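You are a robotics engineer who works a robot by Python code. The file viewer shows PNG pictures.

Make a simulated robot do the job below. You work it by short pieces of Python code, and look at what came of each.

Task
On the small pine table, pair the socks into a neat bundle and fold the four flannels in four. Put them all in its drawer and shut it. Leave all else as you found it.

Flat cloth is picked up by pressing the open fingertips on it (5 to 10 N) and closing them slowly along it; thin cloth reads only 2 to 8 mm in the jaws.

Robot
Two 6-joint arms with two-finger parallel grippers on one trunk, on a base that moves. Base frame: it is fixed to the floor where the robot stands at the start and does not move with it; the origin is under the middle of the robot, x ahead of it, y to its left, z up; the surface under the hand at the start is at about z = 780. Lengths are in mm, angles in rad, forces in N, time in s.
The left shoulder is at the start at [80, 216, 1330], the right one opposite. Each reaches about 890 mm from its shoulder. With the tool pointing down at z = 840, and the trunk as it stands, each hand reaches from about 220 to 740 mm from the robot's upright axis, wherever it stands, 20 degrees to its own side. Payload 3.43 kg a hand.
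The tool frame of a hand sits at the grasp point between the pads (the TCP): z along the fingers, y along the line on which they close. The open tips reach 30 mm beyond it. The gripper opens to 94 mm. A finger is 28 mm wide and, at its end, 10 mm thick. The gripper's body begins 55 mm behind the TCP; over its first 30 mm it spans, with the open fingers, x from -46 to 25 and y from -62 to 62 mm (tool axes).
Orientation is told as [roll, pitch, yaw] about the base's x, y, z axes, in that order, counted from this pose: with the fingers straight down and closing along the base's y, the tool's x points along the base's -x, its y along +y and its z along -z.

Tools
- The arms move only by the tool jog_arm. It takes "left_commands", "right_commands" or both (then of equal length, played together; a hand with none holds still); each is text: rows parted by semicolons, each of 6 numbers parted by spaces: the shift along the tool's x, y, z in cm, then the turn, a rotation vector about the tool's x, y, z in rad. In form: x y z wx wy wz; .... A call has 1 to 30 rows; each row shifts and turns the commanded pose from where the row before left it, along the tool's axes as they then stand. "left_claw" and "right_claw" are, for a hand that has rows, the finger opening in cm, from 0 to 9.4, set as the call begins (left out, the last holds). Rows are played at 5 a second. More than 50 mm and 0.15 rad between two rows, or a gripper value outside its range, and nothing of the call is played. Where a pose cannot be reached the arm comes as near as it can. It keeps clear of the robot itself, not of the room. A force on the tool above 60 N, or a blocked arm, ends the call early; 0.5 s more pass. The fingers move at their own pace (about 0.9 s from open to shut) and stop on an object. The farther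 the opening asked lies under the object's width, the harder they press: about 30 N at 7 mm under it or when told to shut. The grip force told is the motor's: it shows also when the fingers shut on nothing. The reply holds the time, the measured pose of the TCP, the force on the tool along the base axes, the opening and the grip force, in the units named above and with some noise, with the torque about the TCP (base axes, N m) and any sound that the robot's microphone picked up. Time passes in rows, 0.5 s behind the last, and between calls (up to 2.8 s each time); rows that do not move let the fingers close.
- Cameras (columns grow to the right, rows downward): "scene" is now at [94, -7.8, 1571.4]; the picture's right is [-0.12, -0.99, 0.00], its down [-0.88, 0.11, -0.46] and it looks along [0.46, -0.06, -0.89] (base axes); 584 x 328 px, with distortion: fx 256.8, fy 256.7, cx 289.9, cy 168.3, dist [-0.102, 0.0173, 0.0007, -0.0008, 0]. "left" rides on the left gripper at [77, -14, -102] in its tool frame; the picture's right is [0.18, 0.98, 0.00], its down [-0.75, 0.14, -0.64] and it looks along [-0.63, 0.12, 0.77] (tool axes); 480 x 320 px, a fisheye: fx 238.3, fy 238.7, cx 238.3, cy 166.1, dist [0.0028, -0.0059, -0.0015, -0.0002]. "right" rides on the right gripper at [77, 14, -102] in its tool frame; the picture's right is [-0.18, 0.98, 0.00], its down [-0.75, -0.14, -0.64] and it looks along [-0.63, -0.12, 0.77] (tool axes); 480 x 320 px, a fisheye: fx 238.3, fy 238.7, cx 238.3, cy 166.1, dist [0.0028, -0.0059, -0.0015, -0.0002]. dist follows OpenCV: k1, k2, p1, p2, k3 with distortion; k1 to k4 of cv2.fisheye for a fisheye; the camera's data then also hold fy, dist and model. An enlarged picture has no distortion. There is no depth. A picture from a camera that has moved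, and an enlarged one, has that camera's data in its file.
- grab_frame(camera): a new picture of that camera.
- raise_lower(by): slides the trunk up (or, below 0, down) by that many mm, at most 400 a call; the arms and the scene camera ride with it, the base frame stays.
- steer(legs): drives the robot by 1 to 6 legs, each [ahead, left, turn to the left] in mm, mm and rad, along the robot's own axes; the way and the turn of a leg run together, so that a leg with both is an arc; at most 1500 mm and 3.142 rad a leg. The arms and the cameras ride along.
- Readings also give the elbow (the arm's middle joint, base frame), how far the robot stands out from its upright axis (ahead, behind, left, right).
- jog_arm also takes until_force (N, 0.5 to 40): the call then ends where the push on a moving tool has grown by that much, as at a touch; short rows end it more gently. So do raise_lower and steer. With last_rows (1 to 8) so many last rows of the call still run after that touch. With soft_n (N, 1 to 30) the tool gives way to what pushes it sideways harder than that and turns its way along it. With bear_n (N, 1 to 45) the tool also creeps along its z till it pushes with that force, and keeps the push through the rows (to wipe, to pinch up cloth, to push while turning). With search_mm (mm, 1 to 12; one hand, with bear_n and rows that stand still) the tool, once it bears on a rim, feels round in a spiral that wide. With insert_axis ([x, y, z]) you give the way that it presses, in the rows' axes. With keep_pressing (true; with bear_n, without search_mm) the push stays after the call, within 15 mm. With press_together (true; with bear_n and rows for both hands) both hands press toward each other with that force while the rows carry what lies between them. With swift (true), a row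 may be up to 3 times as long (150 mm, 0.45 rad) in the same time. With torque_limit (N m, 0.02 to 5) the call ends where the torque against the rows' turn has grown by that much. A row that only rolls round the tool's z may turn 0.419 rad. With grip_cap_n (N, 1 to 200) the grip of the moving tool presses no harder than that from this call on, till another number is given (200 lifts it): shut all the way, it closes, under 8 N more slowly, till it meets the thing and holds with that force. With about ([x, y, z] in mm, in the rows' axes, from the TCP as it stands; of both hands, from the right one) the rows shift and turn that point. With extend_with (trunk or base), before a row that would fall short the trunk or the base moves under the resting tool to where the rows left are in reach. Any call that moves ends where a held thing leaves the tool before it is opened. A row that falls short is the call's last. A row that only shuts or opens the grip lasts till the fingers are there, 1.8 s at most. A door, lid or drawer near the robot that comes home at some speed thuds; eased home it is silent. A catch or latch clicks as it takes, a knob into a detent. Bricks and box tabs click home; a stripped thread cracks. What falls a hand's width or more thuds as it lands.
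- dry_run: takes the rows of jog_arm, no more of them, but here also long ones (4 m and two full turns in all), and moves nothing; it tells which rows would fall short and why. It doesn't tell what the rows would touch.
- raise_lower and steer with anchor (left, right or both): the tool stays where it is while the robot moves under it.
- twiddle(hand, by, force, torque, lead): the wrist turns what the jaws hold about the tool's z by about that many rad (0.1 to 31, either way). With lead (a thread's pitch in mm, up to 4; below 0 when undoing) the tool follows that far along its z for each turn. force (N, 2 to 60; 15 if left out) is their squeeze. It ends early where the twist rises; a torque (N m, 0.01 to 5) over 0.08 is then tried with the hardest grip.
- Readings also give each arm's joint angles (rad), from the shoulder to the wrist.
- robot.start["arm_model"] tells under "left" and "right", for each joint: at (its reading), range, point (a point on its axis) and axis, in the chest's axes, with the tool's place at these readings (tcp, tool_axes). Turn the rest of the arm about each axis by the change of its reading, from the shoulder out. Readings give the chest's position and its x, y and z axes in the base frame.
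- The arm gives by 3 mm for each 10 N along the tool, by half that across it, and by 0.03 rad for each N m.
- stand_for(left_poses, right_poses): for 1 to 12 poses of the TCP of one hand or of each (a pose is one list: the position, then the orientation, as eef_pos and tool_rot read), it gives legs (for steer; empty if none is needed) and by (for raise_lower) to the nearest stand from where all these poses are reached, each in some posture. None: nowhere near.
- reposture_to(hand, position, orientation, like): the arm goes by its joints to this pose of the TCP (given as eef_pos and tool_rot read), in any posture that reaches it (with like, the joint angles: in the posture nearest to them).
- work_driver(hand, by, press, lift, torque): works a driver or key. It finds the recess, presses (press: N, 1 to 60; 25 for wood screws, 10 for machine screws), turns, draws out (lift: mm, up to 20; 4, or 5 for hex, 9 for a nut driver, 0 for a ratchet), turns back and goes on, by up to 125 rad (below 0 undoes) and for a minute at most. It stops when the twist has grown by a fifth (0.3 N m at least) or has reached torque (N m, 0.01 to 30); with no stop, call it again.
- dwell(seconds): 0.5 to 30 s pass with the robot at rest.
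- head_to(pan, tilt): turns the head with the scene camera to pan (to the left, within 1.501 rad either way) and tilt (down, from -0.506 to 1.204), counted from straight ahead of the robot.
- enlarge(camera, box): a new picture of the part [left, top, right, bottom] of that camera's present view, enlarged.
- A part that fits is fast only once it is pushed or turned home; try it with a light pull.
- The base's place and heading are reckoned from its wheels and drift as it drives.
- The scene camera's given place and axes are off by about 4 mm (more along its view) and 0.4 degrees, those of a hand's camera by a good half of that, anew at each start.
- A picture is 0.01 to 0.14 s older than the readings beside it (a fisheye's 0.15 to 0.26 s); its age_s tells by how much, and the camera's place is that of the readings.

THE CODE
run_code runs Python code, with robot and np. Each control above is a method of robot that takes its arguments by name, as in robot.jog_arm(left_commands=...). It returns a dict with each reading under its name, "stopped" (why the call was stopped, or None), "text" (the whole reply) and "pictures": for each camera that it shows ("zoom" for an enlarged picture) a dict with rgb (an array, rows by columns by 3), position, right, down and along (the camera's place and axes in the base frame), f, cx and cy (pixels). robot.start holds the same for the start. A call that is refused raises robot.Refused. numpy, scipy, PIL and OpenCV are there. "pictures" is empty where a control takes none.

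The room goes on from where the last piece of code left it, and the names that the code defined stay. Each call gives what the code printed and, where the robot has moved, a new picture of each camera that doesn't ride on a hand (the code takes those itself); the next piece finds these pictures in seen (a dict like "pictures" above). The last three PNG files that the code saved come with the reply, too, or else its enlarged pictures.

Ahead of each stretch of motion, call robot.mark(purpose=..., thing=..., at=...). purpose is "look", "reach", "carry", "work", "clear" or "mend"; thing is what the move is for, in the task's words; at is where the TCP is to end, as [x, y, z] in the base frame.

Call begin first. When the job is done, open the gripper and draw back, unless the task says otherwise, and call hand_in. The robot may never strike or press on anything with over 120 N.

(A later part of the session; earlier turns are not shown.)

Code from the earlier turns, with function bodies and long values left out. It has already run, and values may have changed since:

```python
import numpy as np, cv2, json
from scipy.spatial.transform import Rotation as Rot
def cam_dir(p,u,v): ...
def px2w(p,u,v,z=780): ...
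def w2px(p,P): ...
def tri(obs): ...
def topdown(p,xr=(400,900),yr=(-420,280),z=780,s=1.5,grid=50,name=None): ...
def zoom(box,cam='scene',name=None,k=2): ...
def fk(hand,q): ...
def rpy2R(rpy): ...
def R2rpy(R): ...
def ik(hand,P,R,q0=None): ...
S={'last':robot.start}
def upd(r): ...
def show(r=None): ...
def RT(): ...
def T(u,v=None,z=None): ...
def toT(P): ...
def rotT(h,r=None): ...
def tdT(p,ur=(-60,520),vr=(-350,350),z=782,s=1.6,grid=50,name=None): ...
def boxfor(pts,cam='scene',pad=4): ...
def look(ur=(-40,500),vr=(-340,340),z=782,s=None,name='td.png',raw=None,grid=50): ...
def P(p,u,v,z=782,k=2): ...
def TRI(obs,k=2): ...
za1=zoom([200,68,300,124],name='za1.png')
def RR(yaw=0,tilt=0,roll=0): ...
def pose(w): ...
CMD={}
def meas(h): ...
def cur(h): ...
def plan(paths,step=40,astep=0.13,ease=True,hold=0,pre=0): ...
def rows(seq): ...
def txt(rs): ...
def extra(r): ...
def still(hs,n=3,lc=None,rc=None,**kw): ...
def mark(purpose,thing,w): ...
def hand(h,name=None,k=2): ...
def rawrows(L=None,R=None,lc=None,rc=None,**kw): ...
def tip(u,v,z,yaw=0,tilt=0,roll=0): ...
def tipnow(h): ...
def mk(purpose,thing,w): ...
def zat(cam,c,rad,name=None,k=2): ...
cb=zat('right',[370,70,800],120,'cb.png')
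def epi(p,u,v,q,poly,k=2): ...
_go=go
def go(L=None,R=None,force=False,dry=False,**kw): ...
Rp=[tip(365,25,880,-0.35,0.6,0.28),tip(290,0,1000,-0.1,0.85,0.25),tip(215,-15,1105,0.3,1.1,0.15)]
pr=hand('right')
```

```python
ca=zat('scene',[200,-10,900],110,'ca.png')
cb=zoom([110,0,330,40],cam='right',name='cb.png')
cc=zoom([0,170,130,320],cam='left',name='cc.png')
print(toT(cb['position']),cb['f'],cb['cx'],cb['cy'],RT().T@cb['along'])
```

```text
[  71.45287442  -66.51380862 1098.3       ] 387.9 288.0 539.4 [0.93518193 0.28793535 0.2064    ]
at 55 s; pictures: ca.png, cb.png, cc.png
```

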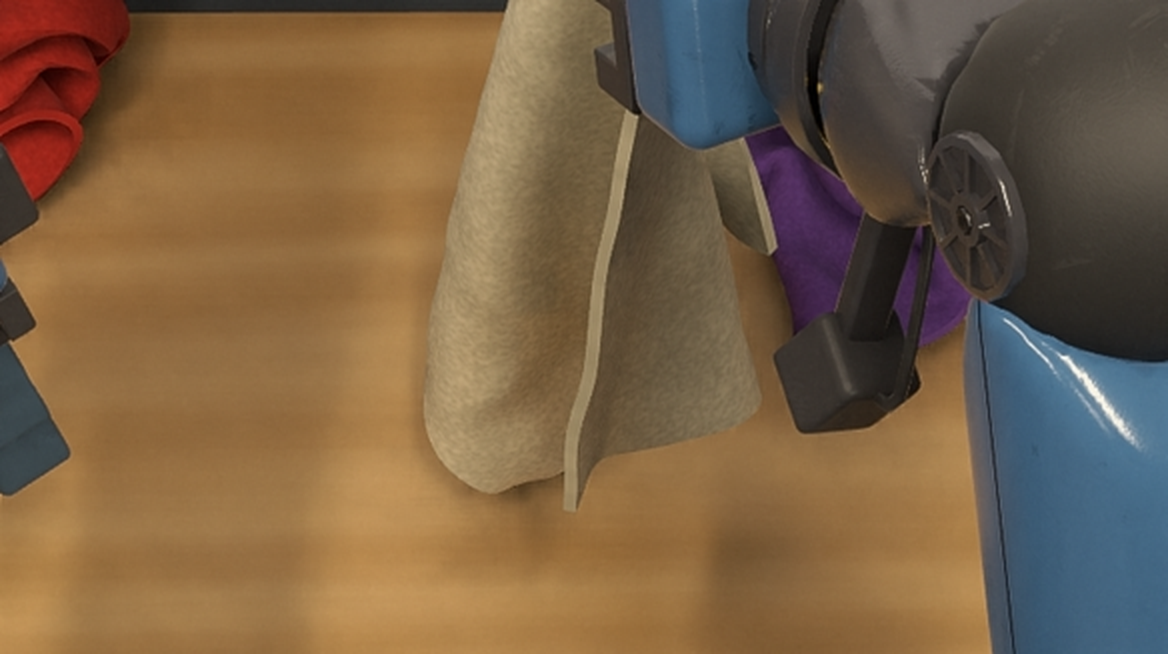

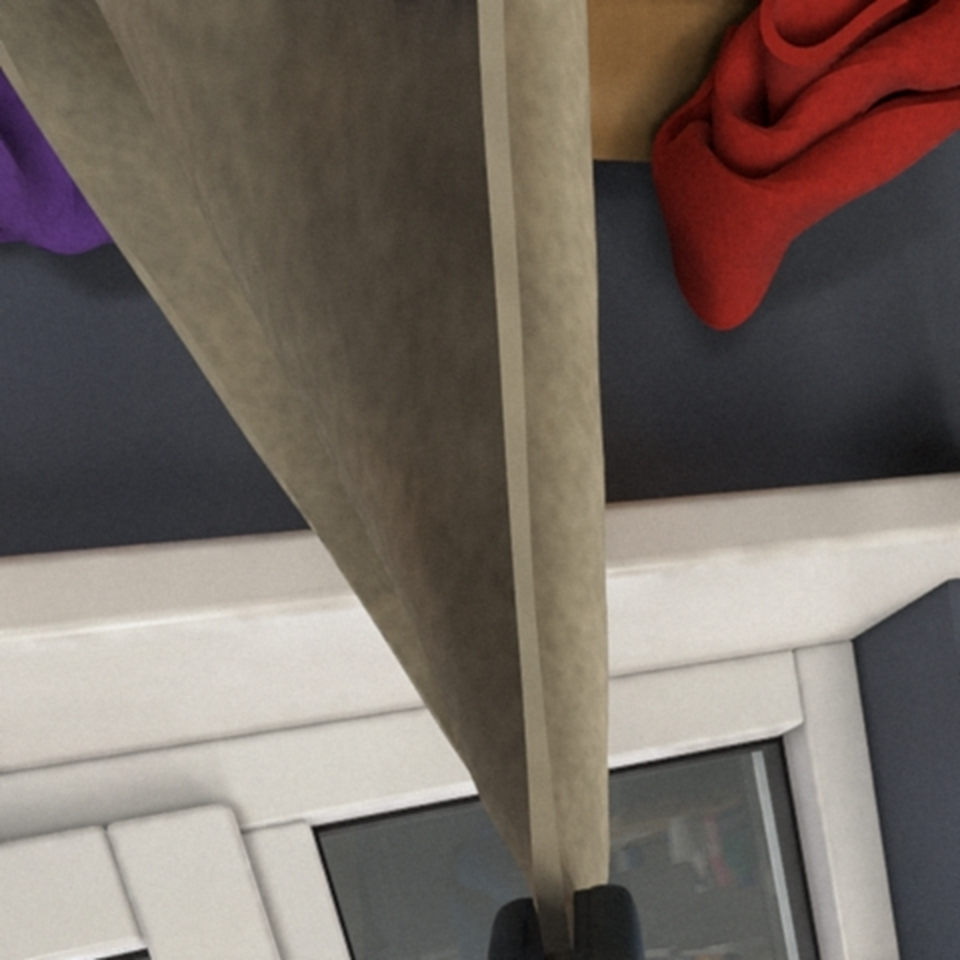

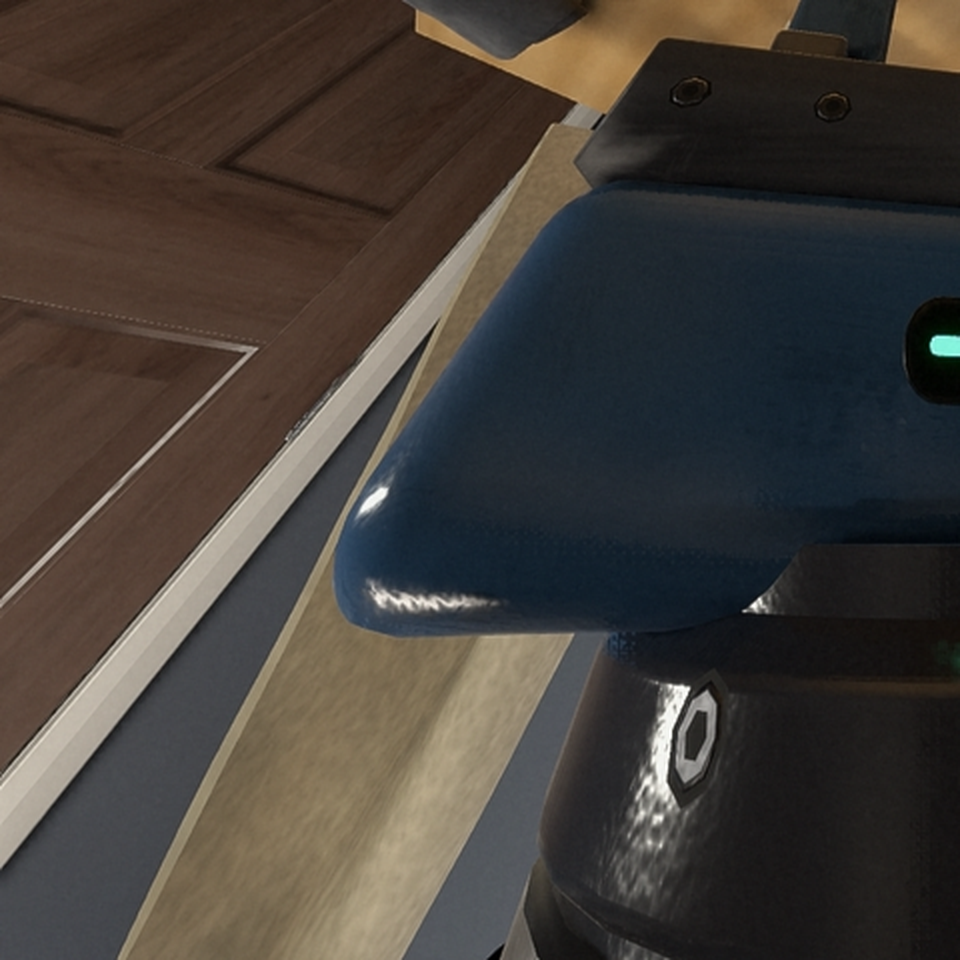

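```python
cD,e=TRI([(ca,570,511),(cc,551,124)]);print(cD,e,'dist to grip',np.linalg.norm(cD-tipnow('right')))
for uv in [(574,440),(592,370),(603,280),(628,125)]: print('C',epi(ca,*uv,cc,[(551,124),(440,340),(335,545),(125,955)]))
print('bottom edge',epi(ca,595,462,cc,[(551,124),(592,130),(620,135)]))
for z_ in (780,820,860,900): print(z_,P(ca,490,492,z_),P(ca,760,405,z_),P(ca,775,252,z_))
```

```text
[137.6  -4.7 894. ] [0.2, 0.2] dist to grip 225.7579234489899
C (array([145.4,  -5.6, 923.9]), 0.3, array([514., 196.]))
C (array([152.5, -10.9, 953.6]), 0.2, array([468., 285.]))
C (array([161. , -13.5, 988. ]), 0.2, array([405., 408.]))
C (array([ 174.4,  -19.3, 1041.3]), 0.2, array([270., 671.]))
bottom edge (array([161.4, -13.2, 885.3]), 0.0, array([613., 134.]))
780 [212.4  24.6 780. ] [251.7 -80.3 780. ] [324.1 -89.  780. ]
820 [188.6  23.5 820. ] [225.8 -76.1 820. ] [294.6 -84.3 820. ]
860 [164.7  22.4 860. ] [200.  -71.8 860. ] [265.1 -79.6 860. ]
900 [140.9  21.4 900. ] [174.2 -67.6 900. ] [235.7 -74.9 900. ]
at 55 s; pictures: none, as the robot has not moved
```

```python
Rg=RR(-0.35,1.2,0); tp=np.array([163,-14,899.]); pre=tp-52*Rg[:,2]
Lp=[tip(140,115,890,-0.65,0.65,-0.05),tip(105,25,920,-0.4,1.12,0),tip(*pre,-0.35,1.2,0)]
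mk('reach','cream flannel',tip(*tp,-0.35,1.2,0))
go(Lp,lc=34,step=45)
pl=hand('left');ca=zat('scene',[200,-10,900],110,'ca.png')
```

```text
t 58.4 stopped None
  left uvz [ 91.5  11.3 928.6] rot [ 0.009 -1.197 -0.358] F [-1.6, 3.9, 1.1] open 33.8 gf 0.0
  right uvz [ 191.8  -27.8 1118.7] rot [ 0.157 -1.098  0.293] F [-1.8, -0.3, 4.0] open 2.9 gf 30.0
  chest [153.2, -36.5, 1330.0] base [156.2, -35.2, -0.118]
  >> left joints allow a turn about the tool's z of: [3.491, -2.443]
at 59 s; pictures: scene, left.png, ca.png
```

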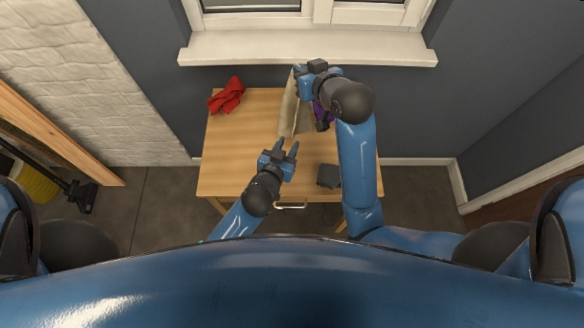

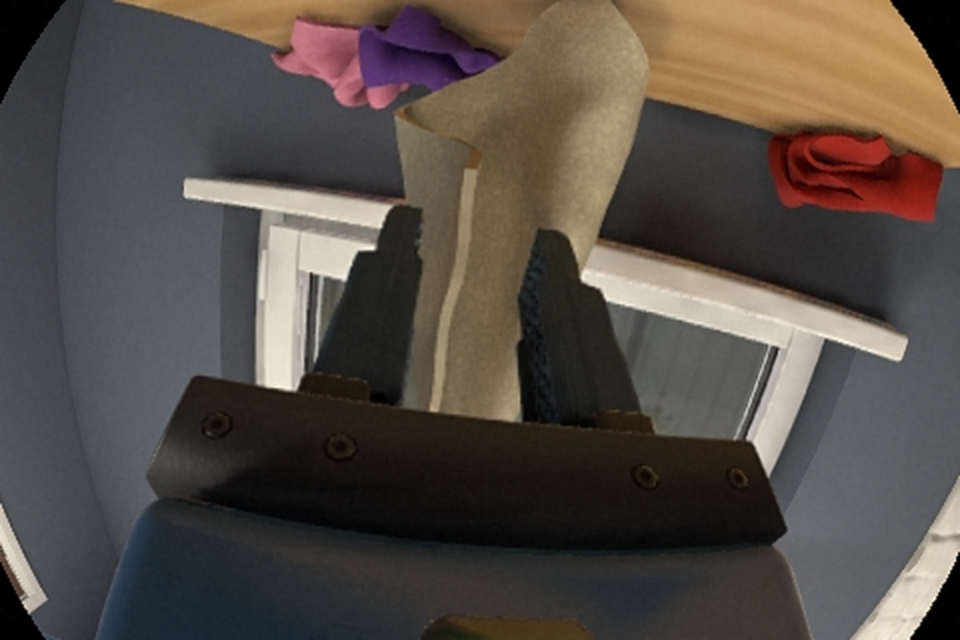

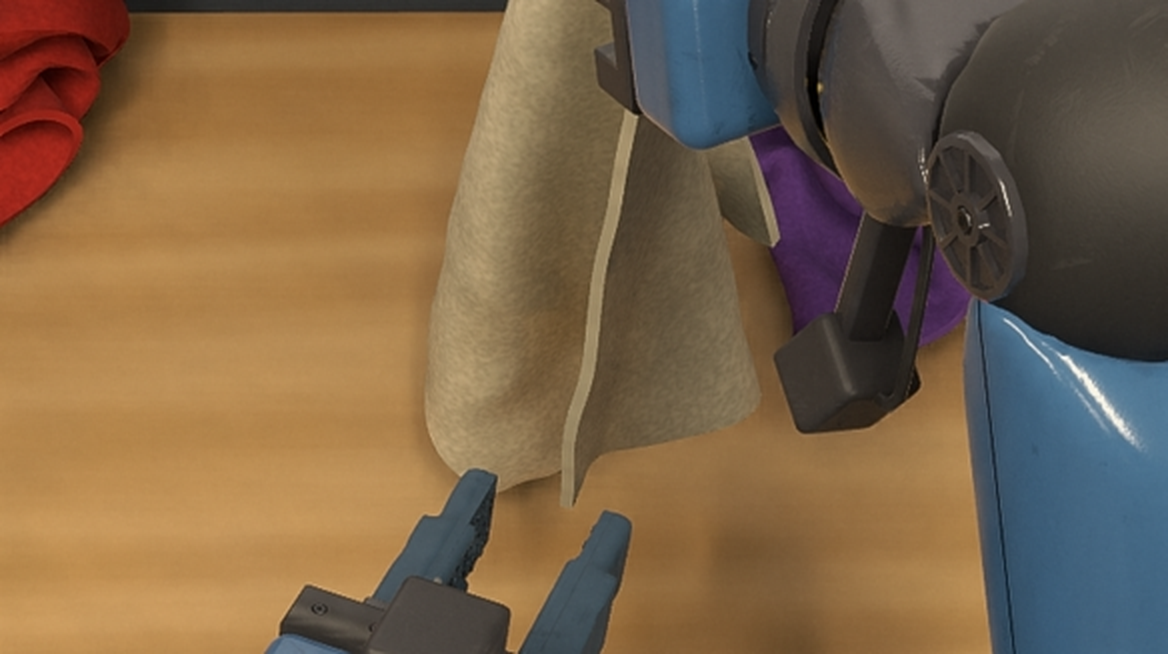

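```python
cD,e=TRI([(ca,567,506),(pl,470,168)]);print(cD,e)
tp=cD+13*np.array([0.3,-0.12,0.95])+25*Rg[:,2]; print(tp)
go([tip(*tp,-0.35,1.2,0)],step=25,quiet=True)
still(['left'],n=1,lc=0)
pl=hand('left');print(tipnow('left'),tipnow('right'),np.linalg.norm(tipnow('left')-tipnow('right')))
```

```text
[139.5  -7.4 890.8] [3.9, 3.9]
[165.28830212 -16.94985398 894.09105614]
t 61.6 stopped None
  left uvz [139.5  -7.7 905.4] rot [ 0.005 -1.197 -0.356] F [-2.4, 0.9, 1.9] open 6.8 gf 30.0
  right uvz [ 191.6  -27.5 1118.7] rot [ 0.157 -1.098  0.295] F [-1.9, -0.6, 3.8] open 2.9 gf 29.8
  chest [153.0, -36.1, 1330.0] base [156.2, -35.2, -0.118]
  >> left joints allow a turn about the tool's z of: [3.491, -2.443]
[165.8 -17.3 894.4] [ 215.5  -15.4 1105.2] 216.58794980330745
at 62 s; pictures: scene, left.png
```

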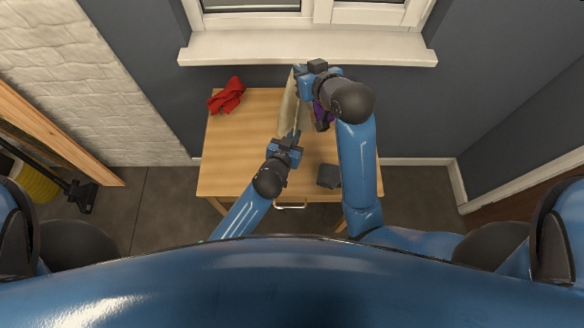

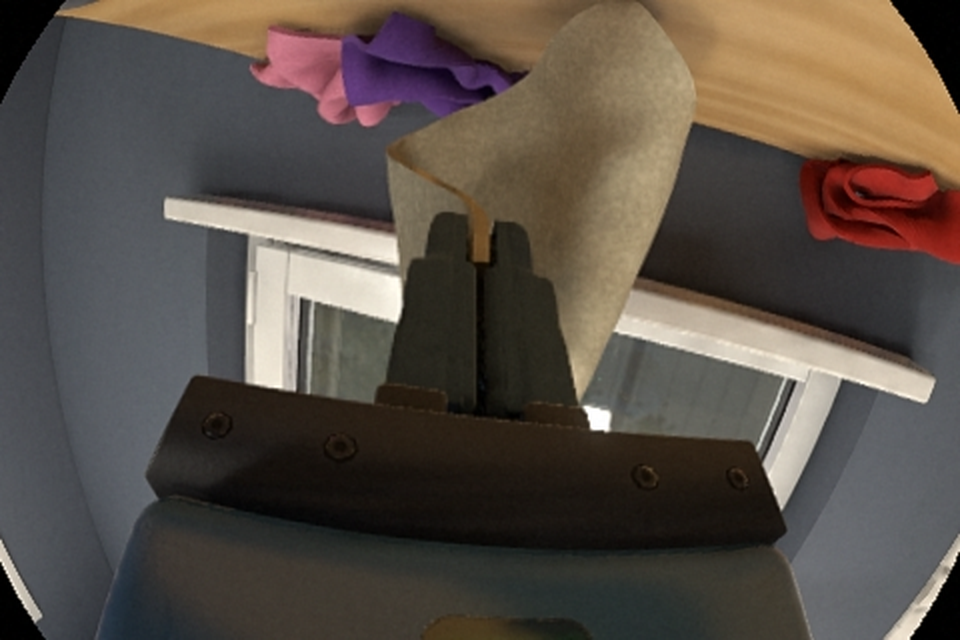

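```python
def chestT():
    r=S['last']; return np.array(r['chest position']),np.array(r['chest axes']).T
def reach(h,w,dz=0,q0=None):
    p,R=pose(w); c,A=chestT(); c=c+[0,0,dz]
    q,e=ik(h,A.T@(T(p)-c),A.T@RT()@R,q0 if q0 is not None else S['last'][h+'_joint angles'])
    return q,e
H=-np.pi/2
for dz in (0,70):
  for tl in (0.9,1.1,1.3):
    print(dz,tl,[(u,round(reach('left',tip(u,286,1005,H,0,tl),dz)[1]),round(reach('right',tip(u,70,1005,H,0,tl),dz)[1])) for u in (0,30,60,90,120)])
for tl in (0.7,0.9):
    q,e=reach('left',tip(80,286,795,H,0,tl)); q2,e2=reach('right',tip(80,70,795,H,0,tl)); print(q.round(2),round(e),q2.round(2),round(e2))
print(reach('left',tip(60,286,1005,H,0,1.1))[0].round(2),reach('right',tip(60,70,1005,H,0,1.1))[0].round(2))
print(S['last']['left_joint angles'],S['last']['right_joint angles'])
```

```text
0 0.9 [(0, 50, 0), (30, 40, 0), (60, 26, 0), (90, 9, 0), (120, 0, 0)]
0 1.1 [(0, 25, 0), (30, 18, 0), (60, 9, 0), (90, 0, 0), (120, 0, 0)]
0 1.3 [(0, 0, 0), (30, 0, 0), (60, 0, 0), (90, 0, 0), (120, 0, 0)]
70 0.9 [(0, 0, 0), (30, 0, 0), (60, 0, 0), (90, 0, 0), (120, 0, 0)]
70 1.1 [(0, 0, 0), (30, 0, 0), (60, 0, 0), (90, 0, 0), (120, 0, 0)]
70 1.3 [(0, 4, 0), (30, 0, 0), (60, 0, 0), (90, 0, 0), (120, 0, 0)]
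[ 0.33 -0.41  0.    2.07  0.25 -1.   -1.96] 0 [-0.96 -0.04  0.    1.75 -0.58 -1.31  2.57] 0
[ 0.39 -0.49  0.    2.02  0.47 -0.72 -2.18] 0 [-1.05 -0.08  0.    1.69 -0.82 -1.19  2.77] 0
[ 0.53 -0.58  0.    2.57  0.58 -1.02 -2.16] [-1.17 -0.05  0.    2.2  -0.97 -1.54  2.45]
[-0.618, -0.213, 0.0, 1.937, -0.459, -0.59, 0.487] [-0.33, 0.157, 0.0, 2.347, 0.126, -1.405, -0.003]
at 62 s; pictures: none, as the robot has not moved
```

```python
def tipR(p,R): return (np.array(p,float)-30*R[:,2],R)
def slerpR(Ra,Rb,t): return Ra@Rot.from_rotvec(t*Rot.from_matrix(Ra.T@Rb).as_rotvec()).as_matrix()
def tipcur(h):
    p,R=cur(h); return p+30*R[:,2]
def spread(cend,dist,Rl,Rr,lift=25,n=5,eend=(0,1,0),slack=5):
    a,b=tipcur('left'),tipcur('right'); c0=(a+b)/2; d0=np.linalg.norm(a-b); e0=(a-b)/d0; e1=np.array(eend,float)
    ax=np.cross(e0,e1); ang=np.arctan2(np.linalg.norm(ax),e0@e1); ax/=np.linalg.norm(ax)
    L=[];R=[]
    for t in np.linspace(0,1,n+1)[1:]:
        e=Rot.from_rotvec(ax*ang*t).apply(e0); c=c0+(np.array(cend)-c0)*t+[0,0,lift*np.sin(np.pi*t)]
        d=d0+(dist-d0)*t-slack*np.sin(np.pi*t)
        L.append(tipR(c+e*d/2,slerpR(cur('left')[1],Rl,t))); R.append(tipR(c-e*d/2,slerpR(cur('right')[1],Rr,t)))
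    return L,R
Rh=RR(H,0,1.28)
Lp,Rp=spread([62,172,1020],215,Rh,Rh)
go(Lp,Rp,dry=True,step=30)
mk('work','cream flannel',Lp[-1])
go(Lp,Rp,step=30,hold=2)
pl=hand('left');pr=hand('right');ca=zat('scene',[70,172,900],200,'ca.png')
```

```text
15 rows; left hand would fall short: row 13, 14, 15 (row 13: the arm would meet the robot's body; short by 18.0 mm and 0.105 rad; no clear posture reaches the last pose from here; it does with the base -71.0 mm ahead and 71.0 to the left; it does with the tool turned by [0.07, -0.017, 0.244] rad about the base axes; with extend_with the robot looks for a place from which the rows are in reach)
right hand would fall short: row 13, 14, 15 (row 13: the arm would meet the robot's body; short by 18.0 mm and 0.105 rad; no clear posture reaches the last pose from here; it does with the base 0.0 mm ahead and 100.0 to the left; it does with the tool turned by [0.157, 0.349, 0.349] rad about the base axes; with extend_with the robot looks for a place from which the rows are in reach)
Traceback (most recent call last):
  File "code38", line 19, in <module>
    go(Lp,Rp,step=30,hold=2)
    ~~^^^^^^^^^^^^^^^^^^^^^^
  File "code31", line 15, in go
    if 'every row is in reach' not in t: raise RuntimeError(t)
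                                         ^^^^^^^^^^^^^^^^^^^^^
RuntimeError: left hand would fall short: row 13, 14, 15 (row 13: the arm would meet the robot's body; short by 18.0 mm and 0.105 rad; no clear posture reaches the last pose from here; it does with the base -71.0 mm ahead and 71.0 to the left; it does with the tool turned by [0.07, -0.017, 0.244] rad about the base axes; with extend_with the robot looks for a place from which the rows are in reach)
right hand would fall short: row 13, 14, 15 (row 13: the arm would meet the robot's body; short by 18.0 mm and 0.105 rad; no clear posture reaches the last pose from here; it does with the base 0.0 mm ahead and 100.0 to the left; it does with the tool turned by [0.157, 0.349, 0.349] rad about the base axes; with extend_with the robot looks for a place from which the rows are in reach)
at 62 s; pictures: scene
```

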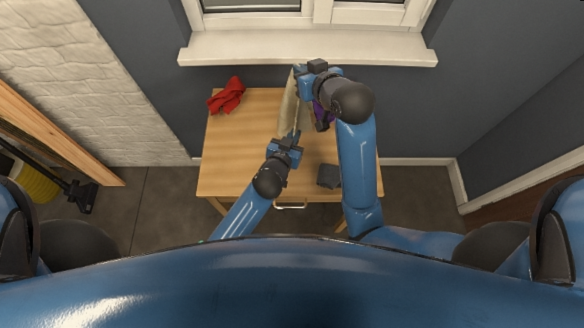

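```python
def ok(L=None,R=None,step=45):
    paths={h:p for h,p in (('left',L),('right',R)) if p is not None}
    pl_=plan(paths,step,0.14,False); n=len(next(iter(pl_.values())))-1; k=int(np.ceil(n/29))
    a={}
    for h in pl_:
        sq=pl_[h][::k]+([pl_[h][-1]] if n%k else [])
        a[h+'_commands']=txt(rows(sq))
    t=robot.dry_run(**a)['text']
    return 'OK' if 'every row is in reach' in t else ' | '.join(l[:130] for l in t.split('\n'))
for u in (70,100,130):
  for vc in (172,120):
    for tl in (1.0,1.15):
        Rh=RR(H,0,tl); print(u,vc,tl,ok(*spread([u,vc,1010],215,Rh,Rh)))
```

```text
70 172 1.0 left hand would fall short: row 11, 12, 13 (row 11: joint 3 at its end (1 is at the shoulder); short by 17.0 mm and 0.087 rad; no  | right hand would fall short: row 13 (row 13: the arm would meet the robot's body; short by 24.0 mm and 0.122 rad; no clear posture
70 172 1.15 left hand would fall short: row 12, 13 (row 12: the arm would meet the robot's body; short by 16.0 mm and 0.087 rad; no clear post | right hand would fall short: row 12, 13 (row 12: the arm would meet the robot's body; short by 17.0 mm and 0.087 rad; no clear pos
70 120 1.0 left hand would fall short: row 11, 12, 13 (row 11: joint 3 at its end (1 is at the shoulder); short by 17.0 mm and 0.105 rad; the
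70 120 1.15 left hand would fall short: row 12, 13 (row 12: joint 3 at its end (1 is at the shoulder); short by 9.0 mm and 0.052 rad; the last
100 172 1.0 left hand would fall short: row 13 (row 13: joint 3 at its end (1 is at the shoulder); short by 13.0 mm and 0.087 rad; the last po | right hand would fall short: row 13 (row 13: the arm would meet the robot's body; short by 14.0 mm and 0.07 rad; no clear posture 
100 172 1.15 left hand would fall short: row 13 (row 13: the arm would meet the robot's body; short by 10.0 mm and 0.07 rad; no clear posture r | right hand would fall short: row 13 (row 13: the arm would meet the robot's body; short by 9.0 mm and 0.052 rad; no clear posture 
100 120 1.0 left hand would fall short: row 12, 13 (row 12: joint 3 at its end (1 is at the shoulder); short by 6.0 mm and 0.035 rad; the last
100 120 1.15 OK
130 172 1.0 OK
130 172 1.15 OK
130 120 1.0 OK
130 120 1.15 OK
at 62 s; pictures: scene
```

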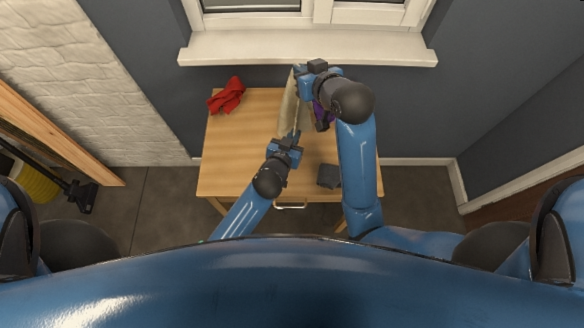

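```python
mark('carry','cream flannel',tipnow('left')+[-85,30,10])
r=upd(robot.steer(legs=[[-85,30,0]])); CMD.clear(); show()
Rh=RR(H,0,1.05)
Lp,Rp=spread([40,172,1018],215,Rh,Rh)
print(ok(Lp,Rp))
```

```text
t 63.7 stopped None
  left uvz [ 51.7  23.  905. ] rot [ 0.007 -1.201 -0.356] F [-2.3, 2.6, 1.9] open 6.5 gf 29.8
  right uvz [ 104.3    3.  1118.8] rot [ 0.157 -1.098  0.293] F [-1.3, 0.8, 3.3] open 2.9 gf 30.1
  chest [69.9, 4.0, 1330.0] base [76.1, 1.5, -0.109]
OK
at 64 s; pictures: scene
```

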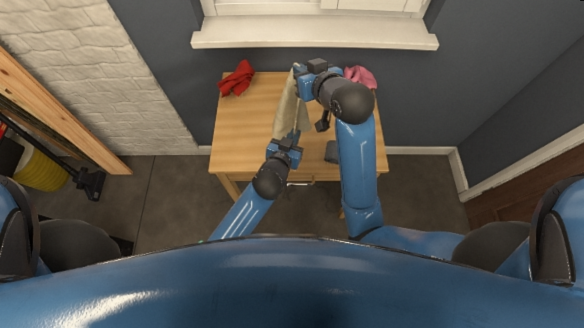

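```python
mk('work','cream flannel',Lp[-1])
go(Lp,Rp,step=30,hold=2)
pl=hand('left');pr=hand('right');ca=zat('scene',[70,172,900],200,'ca.png')
```

```text
t 68.3 stopped None
  left uvz [  14.3  279.4 1033.2] rot [ 1.051  0.    -1.571] F [-2.4, 0.7, 0.1] open 6.5 gf 29.5
  right uvz [  14.    64.3 1032.8] rot [ 1.051 -0.003 -1.565] F [0.0, -1.4, 3.1] open 2.9 gf 30.2
  chest [70.2, 3.9, 1330.0] base [76.5, 1.3, -0.109]
  >> left joints allow a turn about the tool's z of: [1.222, -4.712]
  >> right joints allow a turn about the tool's z of: [0.698, -5.236]
at 71 s; pictures: scene, left.png, right.png, ca.png
```

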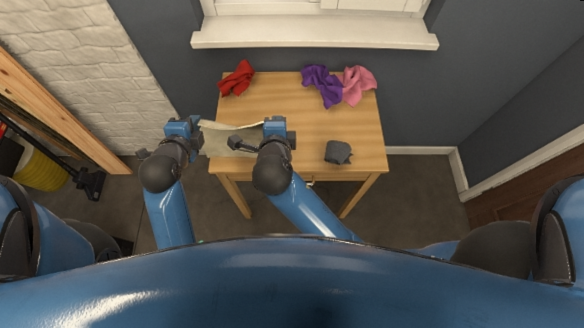

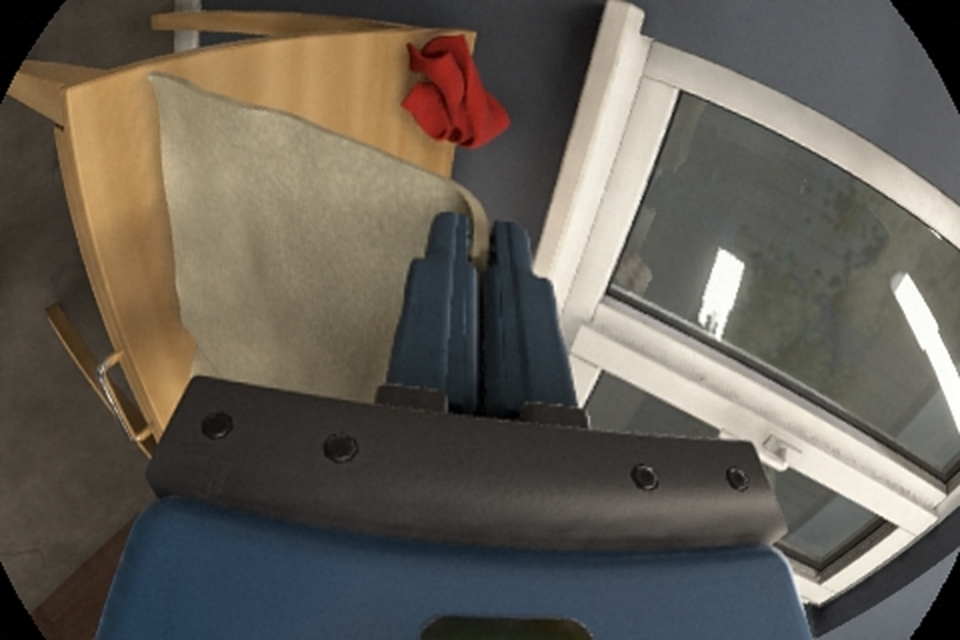

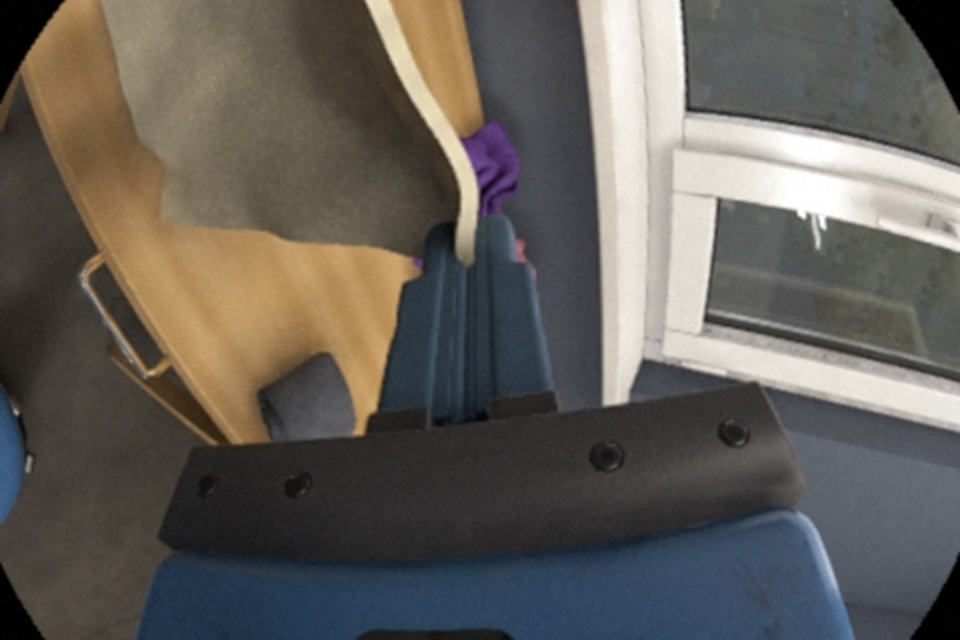

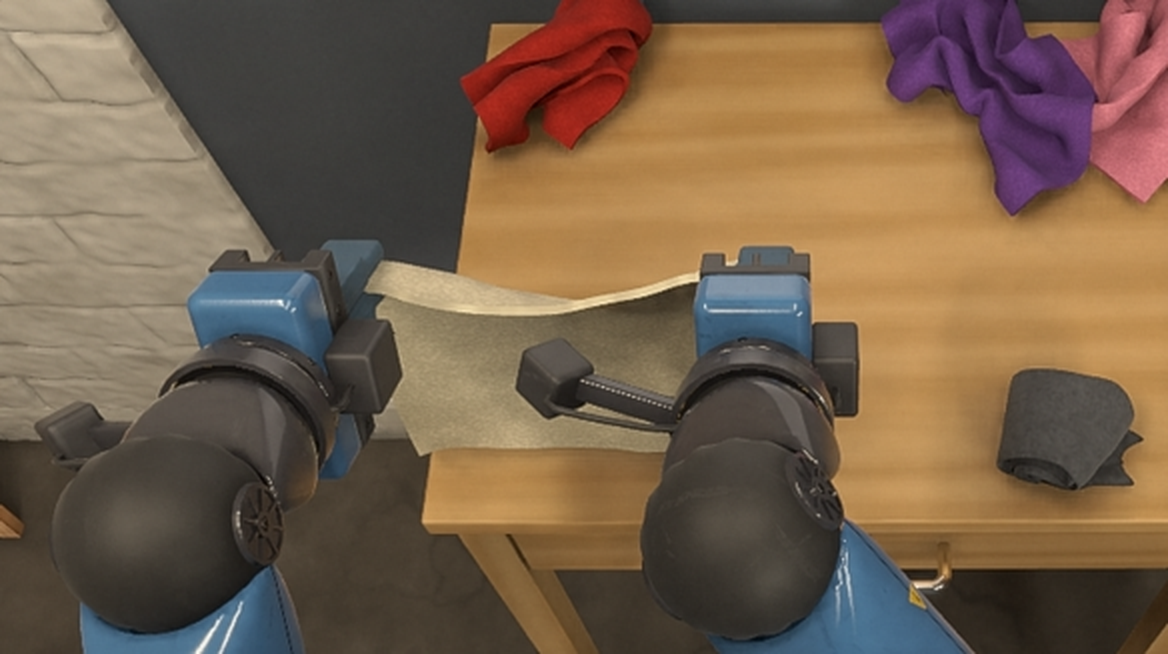

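```python
print('BL corner',TRI([(ca,420,456),(pl,149,76)]))
print('table FL',TRI([(ca,422,522),(pl,66,89)]),P(ca,422,522,780),P(pl,66,89,780),'BL',P(ca,492,23,780),'front',P(ca,1160,517,780))
print('BR ray',[P(pr,163,219,z_) for z_ in (780,800,820)])
print('bottom edge scene',[P(ca,660,452,z_) for z_ in (790,810,830)])
cr=zoom([0,0,160,160],cam='right',name='cr.png')
```

```text
BL corner (array([ 36.2, 308.2, 804.3]), [0.3, 0.3])
table FL (array([ -5.4, 309.5, 780.9]), [3.7, 3.7]) [ -1.3 309.  780. ] [ -8.8 310.7 780. ] BL [446.3 310.2 780. ] front [   2.6 -191.9  780. ]
BR ray [array([ 36.6,  68.8, 780. ]), array([ 30.1,  73.3, 800. ]), array([ 23.5,  77.9, 820. ])]
bottom edge scene [array([ 46.8, 149. , 790. ]), array([ 36.7, 146. , 810. ]), array([ 26.7, 143.1, 830. ])]
at 71 s; pictures: cr.png
```

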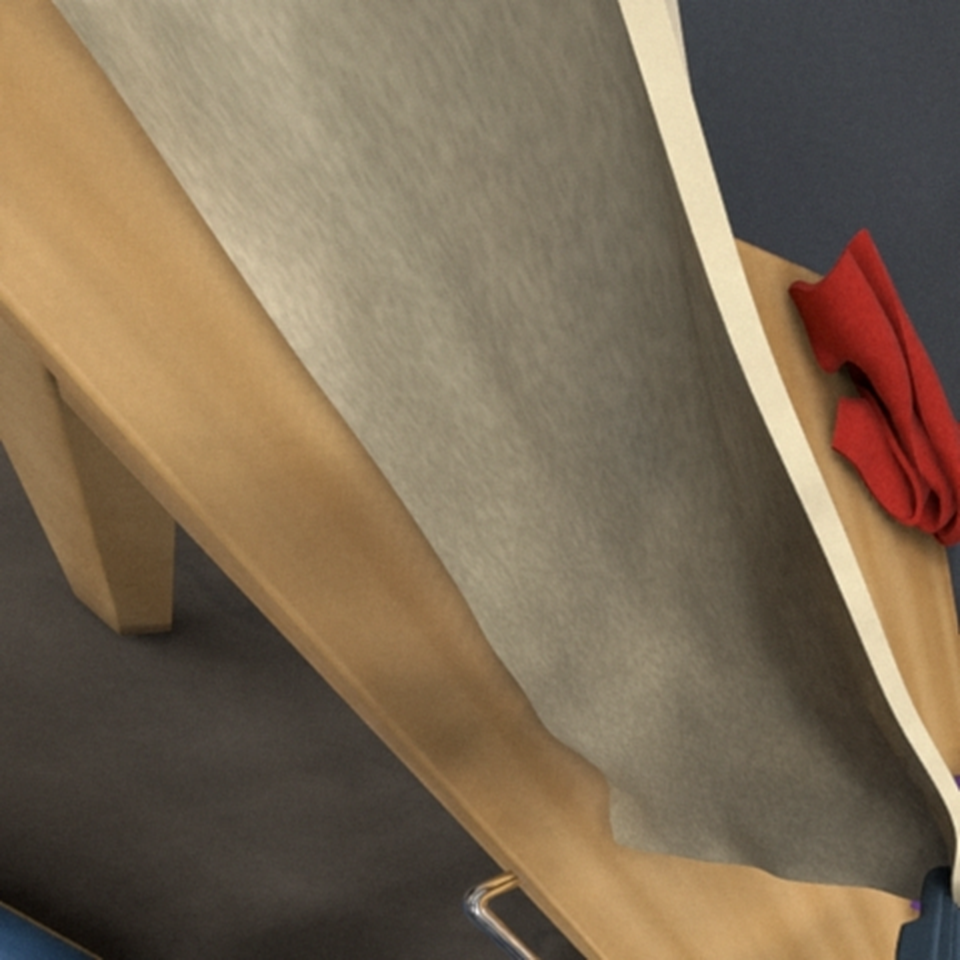

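```python
def pairpath(pts,vc,d,yaw=0):
    L=[];R=[]
    for p in pts:
        u,z,tl=p[:3]; v=p[3] if len(p)>3 else vc
        e=np.array([-np.sin(yaw),np.cos(yaw),0]); c=np.array([u,v,z]); Rr=RR(H+yaw,0,tl)
        L.append(tipR(c+e*d/2,Rr));R.append(tipR(c-e*d/2,Rr))
    return L,R
Lp,Rp=pairpath([(52,1003,1.0,163),(82,978,0.9,162),(122,938,0.8,166),(160,902,0.72,169),(188,876,0.7,170)],170,216)
mk('work','cream flannel',Lp[-1])
go(Lp,Rp,step=24)
pl=hand('left');pr=hand('right');ca=zat('scene',[110,172,820],170,'ca.png')
```

```text
t 73.9 stopped None
  left uvz [169.  277.7 899.1] rot [ 0.705  0.002 -1.576] F [-1.9, -0.2, 0.5] open 6.5 gf 30.0
  right uvz [168.5  61.6 899.6] rot [ 0.707  0.    -1.574] F [-1.4, -0.2, 0.1] open 2.9 gf 29.7
  chest [69.8, 3.9, 1330.0] base [76.5, 1.3, -0.109]
  >> left joints allow a turn about the tool's z of: [1.222, -4.538]
  >> right joints allow a turn about the tool's z of: [0.873, -5.061]
at 76 s; pictures: scene, left.png, right.png, ca.png
```

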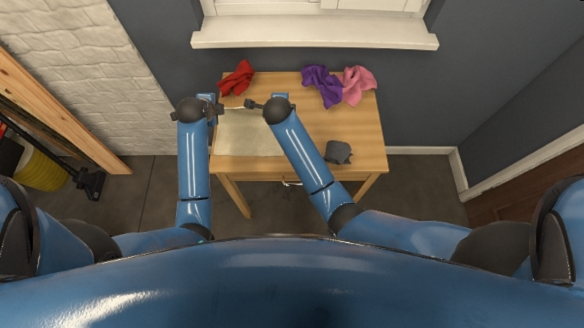

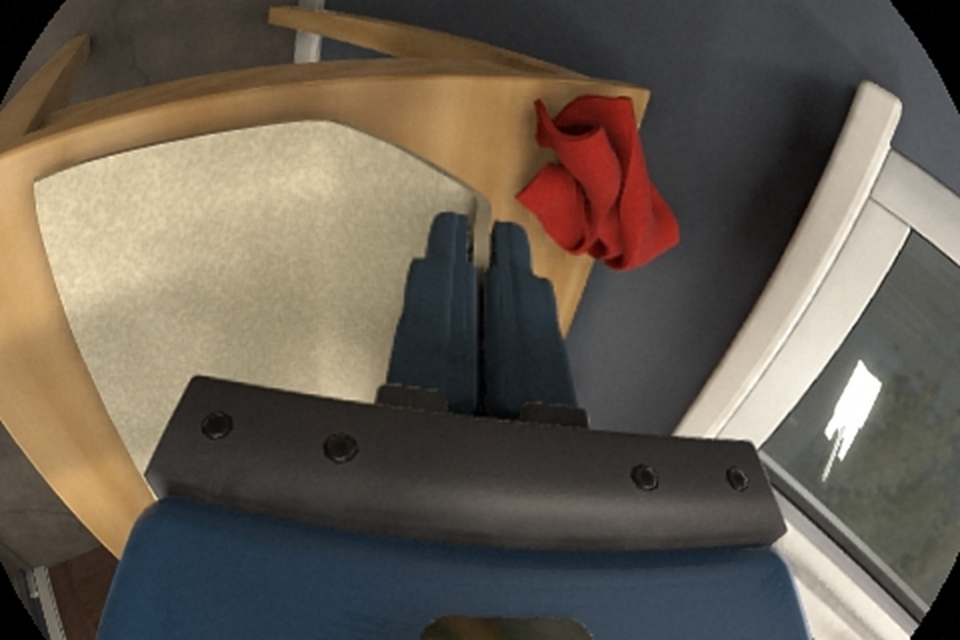

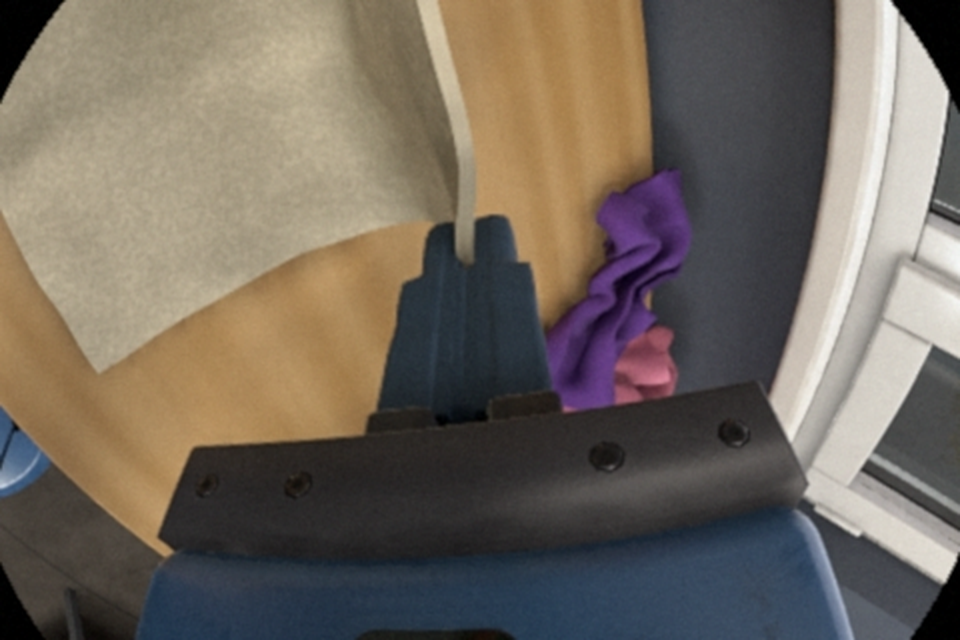

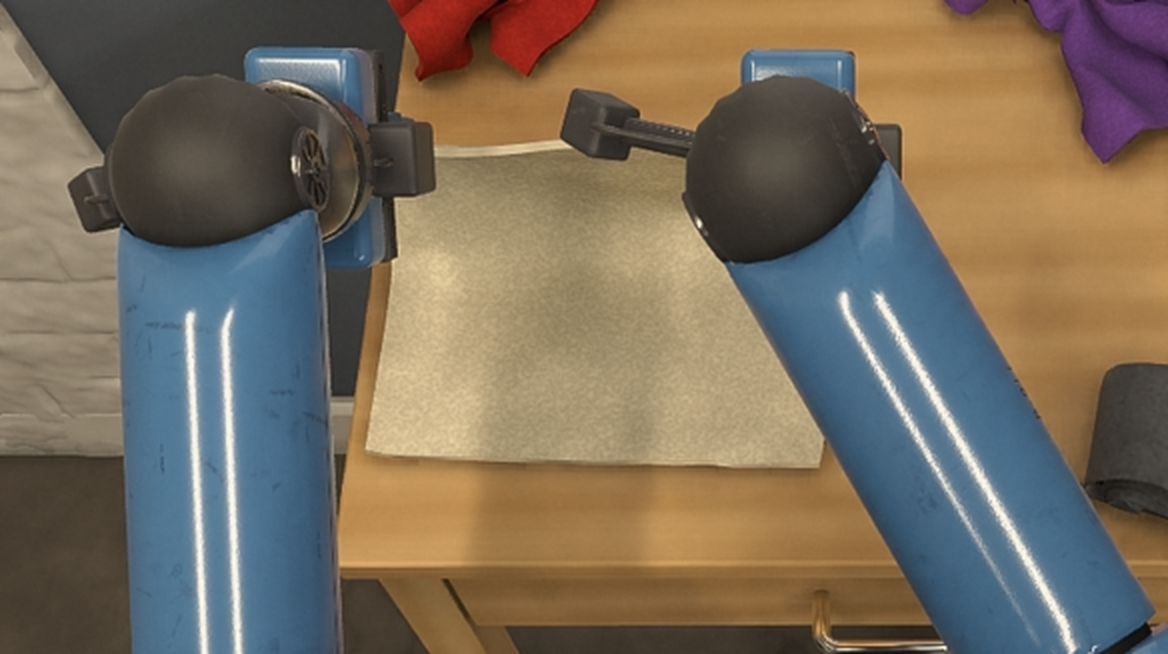

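```python
print(TRI([(ca,366,451),(pl,34,184)]),TRI([(ca,819,467),(pr,99,373)]))
print(P(ca,366,451,785),P(pl,34,184,785),P(ca,819,467,785),P(pr,99,373,785))
print('left edge',P(pl,300,121,785),P(ca,390,280,785),'right edge',P(pr,250,282,785))
def intool(h,p,u,v,k=2,y=0):
    # point of a picture on the jaw's mid plane, in tool axes
    pp,R=meas(h); o=R.T@(toT(p['position'])-pp); d=R.T@RT().T@cam_dir(p,u/k,v/k)
    return (o+d*(y-o[1])/d[1]).round(1)
zl=zoom([210,85,270,145],cam='left',name='zl.png');zr=zoom([205,85,265,145],cam='right',name='zr.png')
```

```text
(array([ 57.9, 297.6, 789.7]), [1.8, 1.8]) (array([ 49.2,  56.7, 791.4]), [0.4, 0.4])
[ 61.7 297.9 785. ] [ 55.8 297.5 785. ] [ 52.2  57.2 785. ] [ 47.2  53.6 785. ]
left edge [165.1 297.8 785. ] [168.9 297.7 785. ] right edge [129.2  49.8 785. ]
at 77 s; pictures: zl.png, zr.png
```

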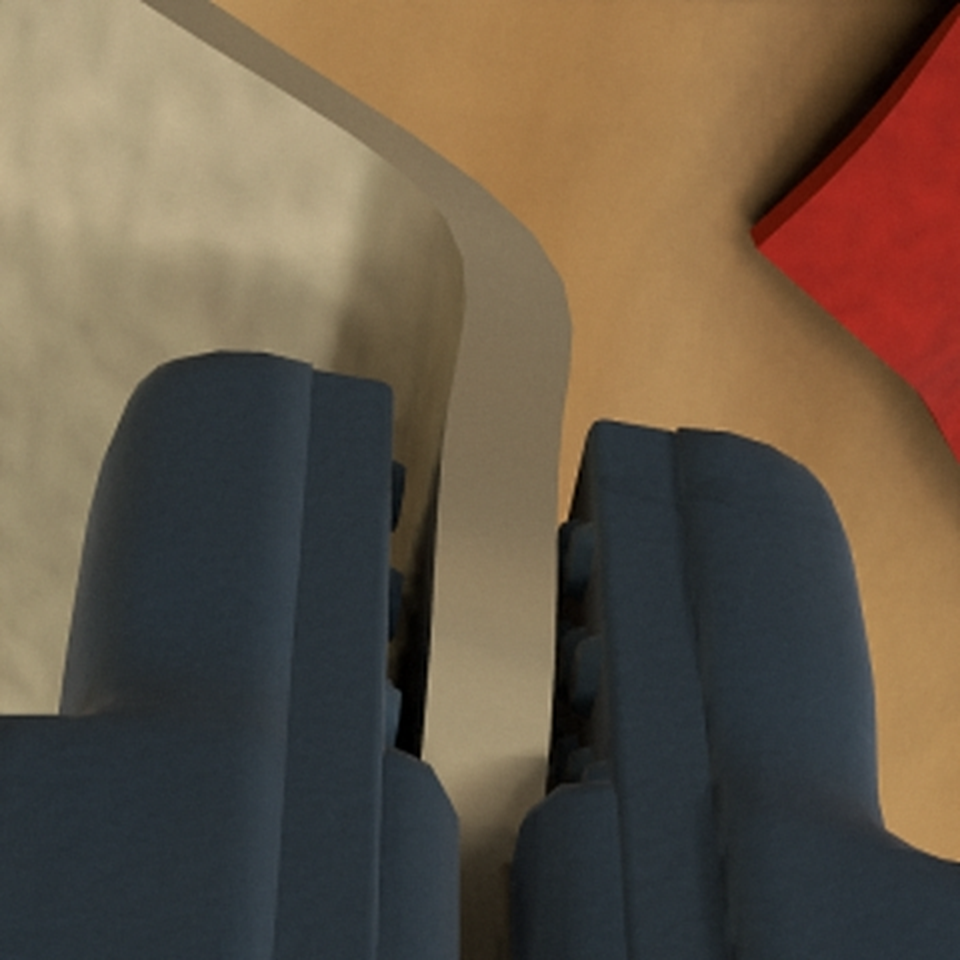

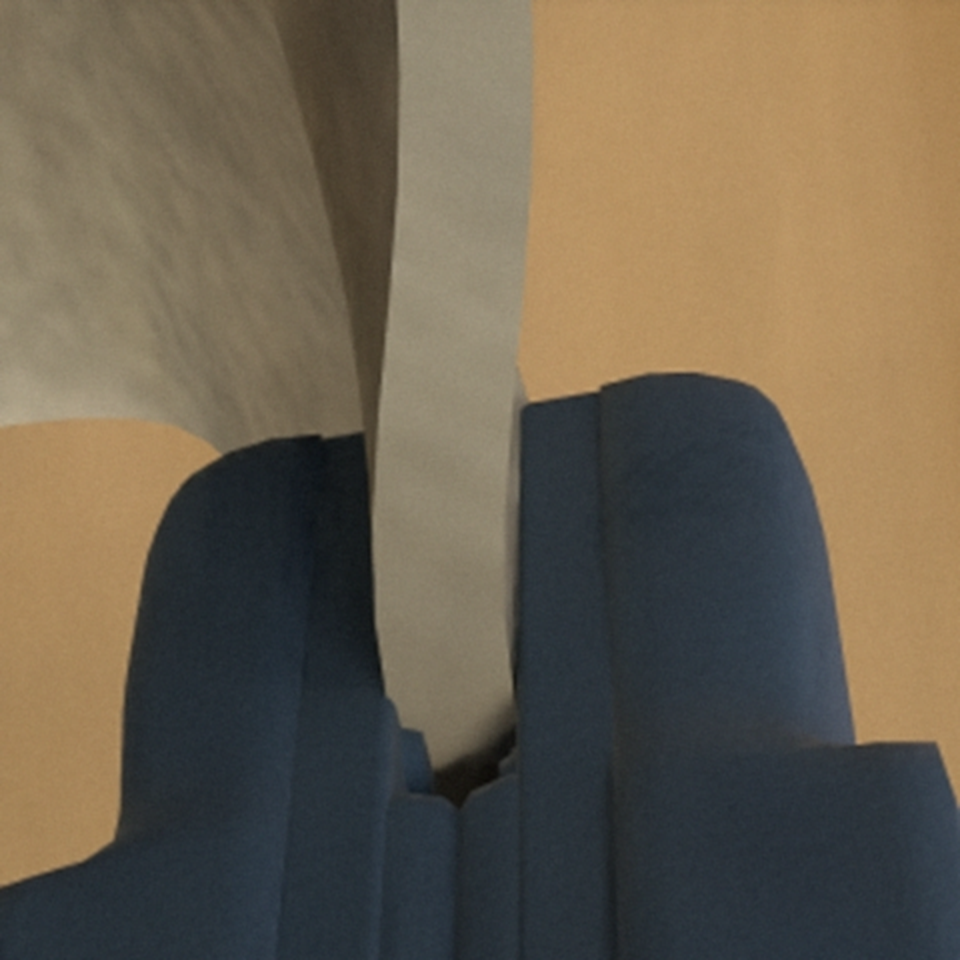

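```python
Lp,Rp=pairpath([(165,866,0.75,173),(125,840,0.85,175),(92,812,0.92,176),(77,800,0.95,176)],176,216,yaw=-0.06)
mk('work','cream flannel',Lp[-1])
go(Lp,Rp,step=22)
pl=hand('left');pr=hand('right');look((0,260),(0,340))
print(tipnow('left'),tipnow('right'))
```

```text
t 79.5 stopped None
  left uvz [ 59.1 285.1 817.4] rot [ 0.949  0.002 -1.635] F [-0.9, 1.2, 2.2] open 6.5 gf 30.0
  right uvz [ 45.8  69.1 817.3] rot [ 0.949  0.002 -1.63 ] F [1.2, 1.2, 3.8] open 2.9 gf 29.4
  chest [70.2, 3.9, 1330.0] base [76.5, 1.3, -0.109]
  >> left joints allow a turn about the tool's z of: [1.047, -4.887]
  >> right joints allow a turn about the tool's z of: [0.175, -5.585]
[ 83.5 283.5 799.9] [ 70.2  67.7 799.8]
at 79 s; pictures: scene, left.png, right.png, td.png
```

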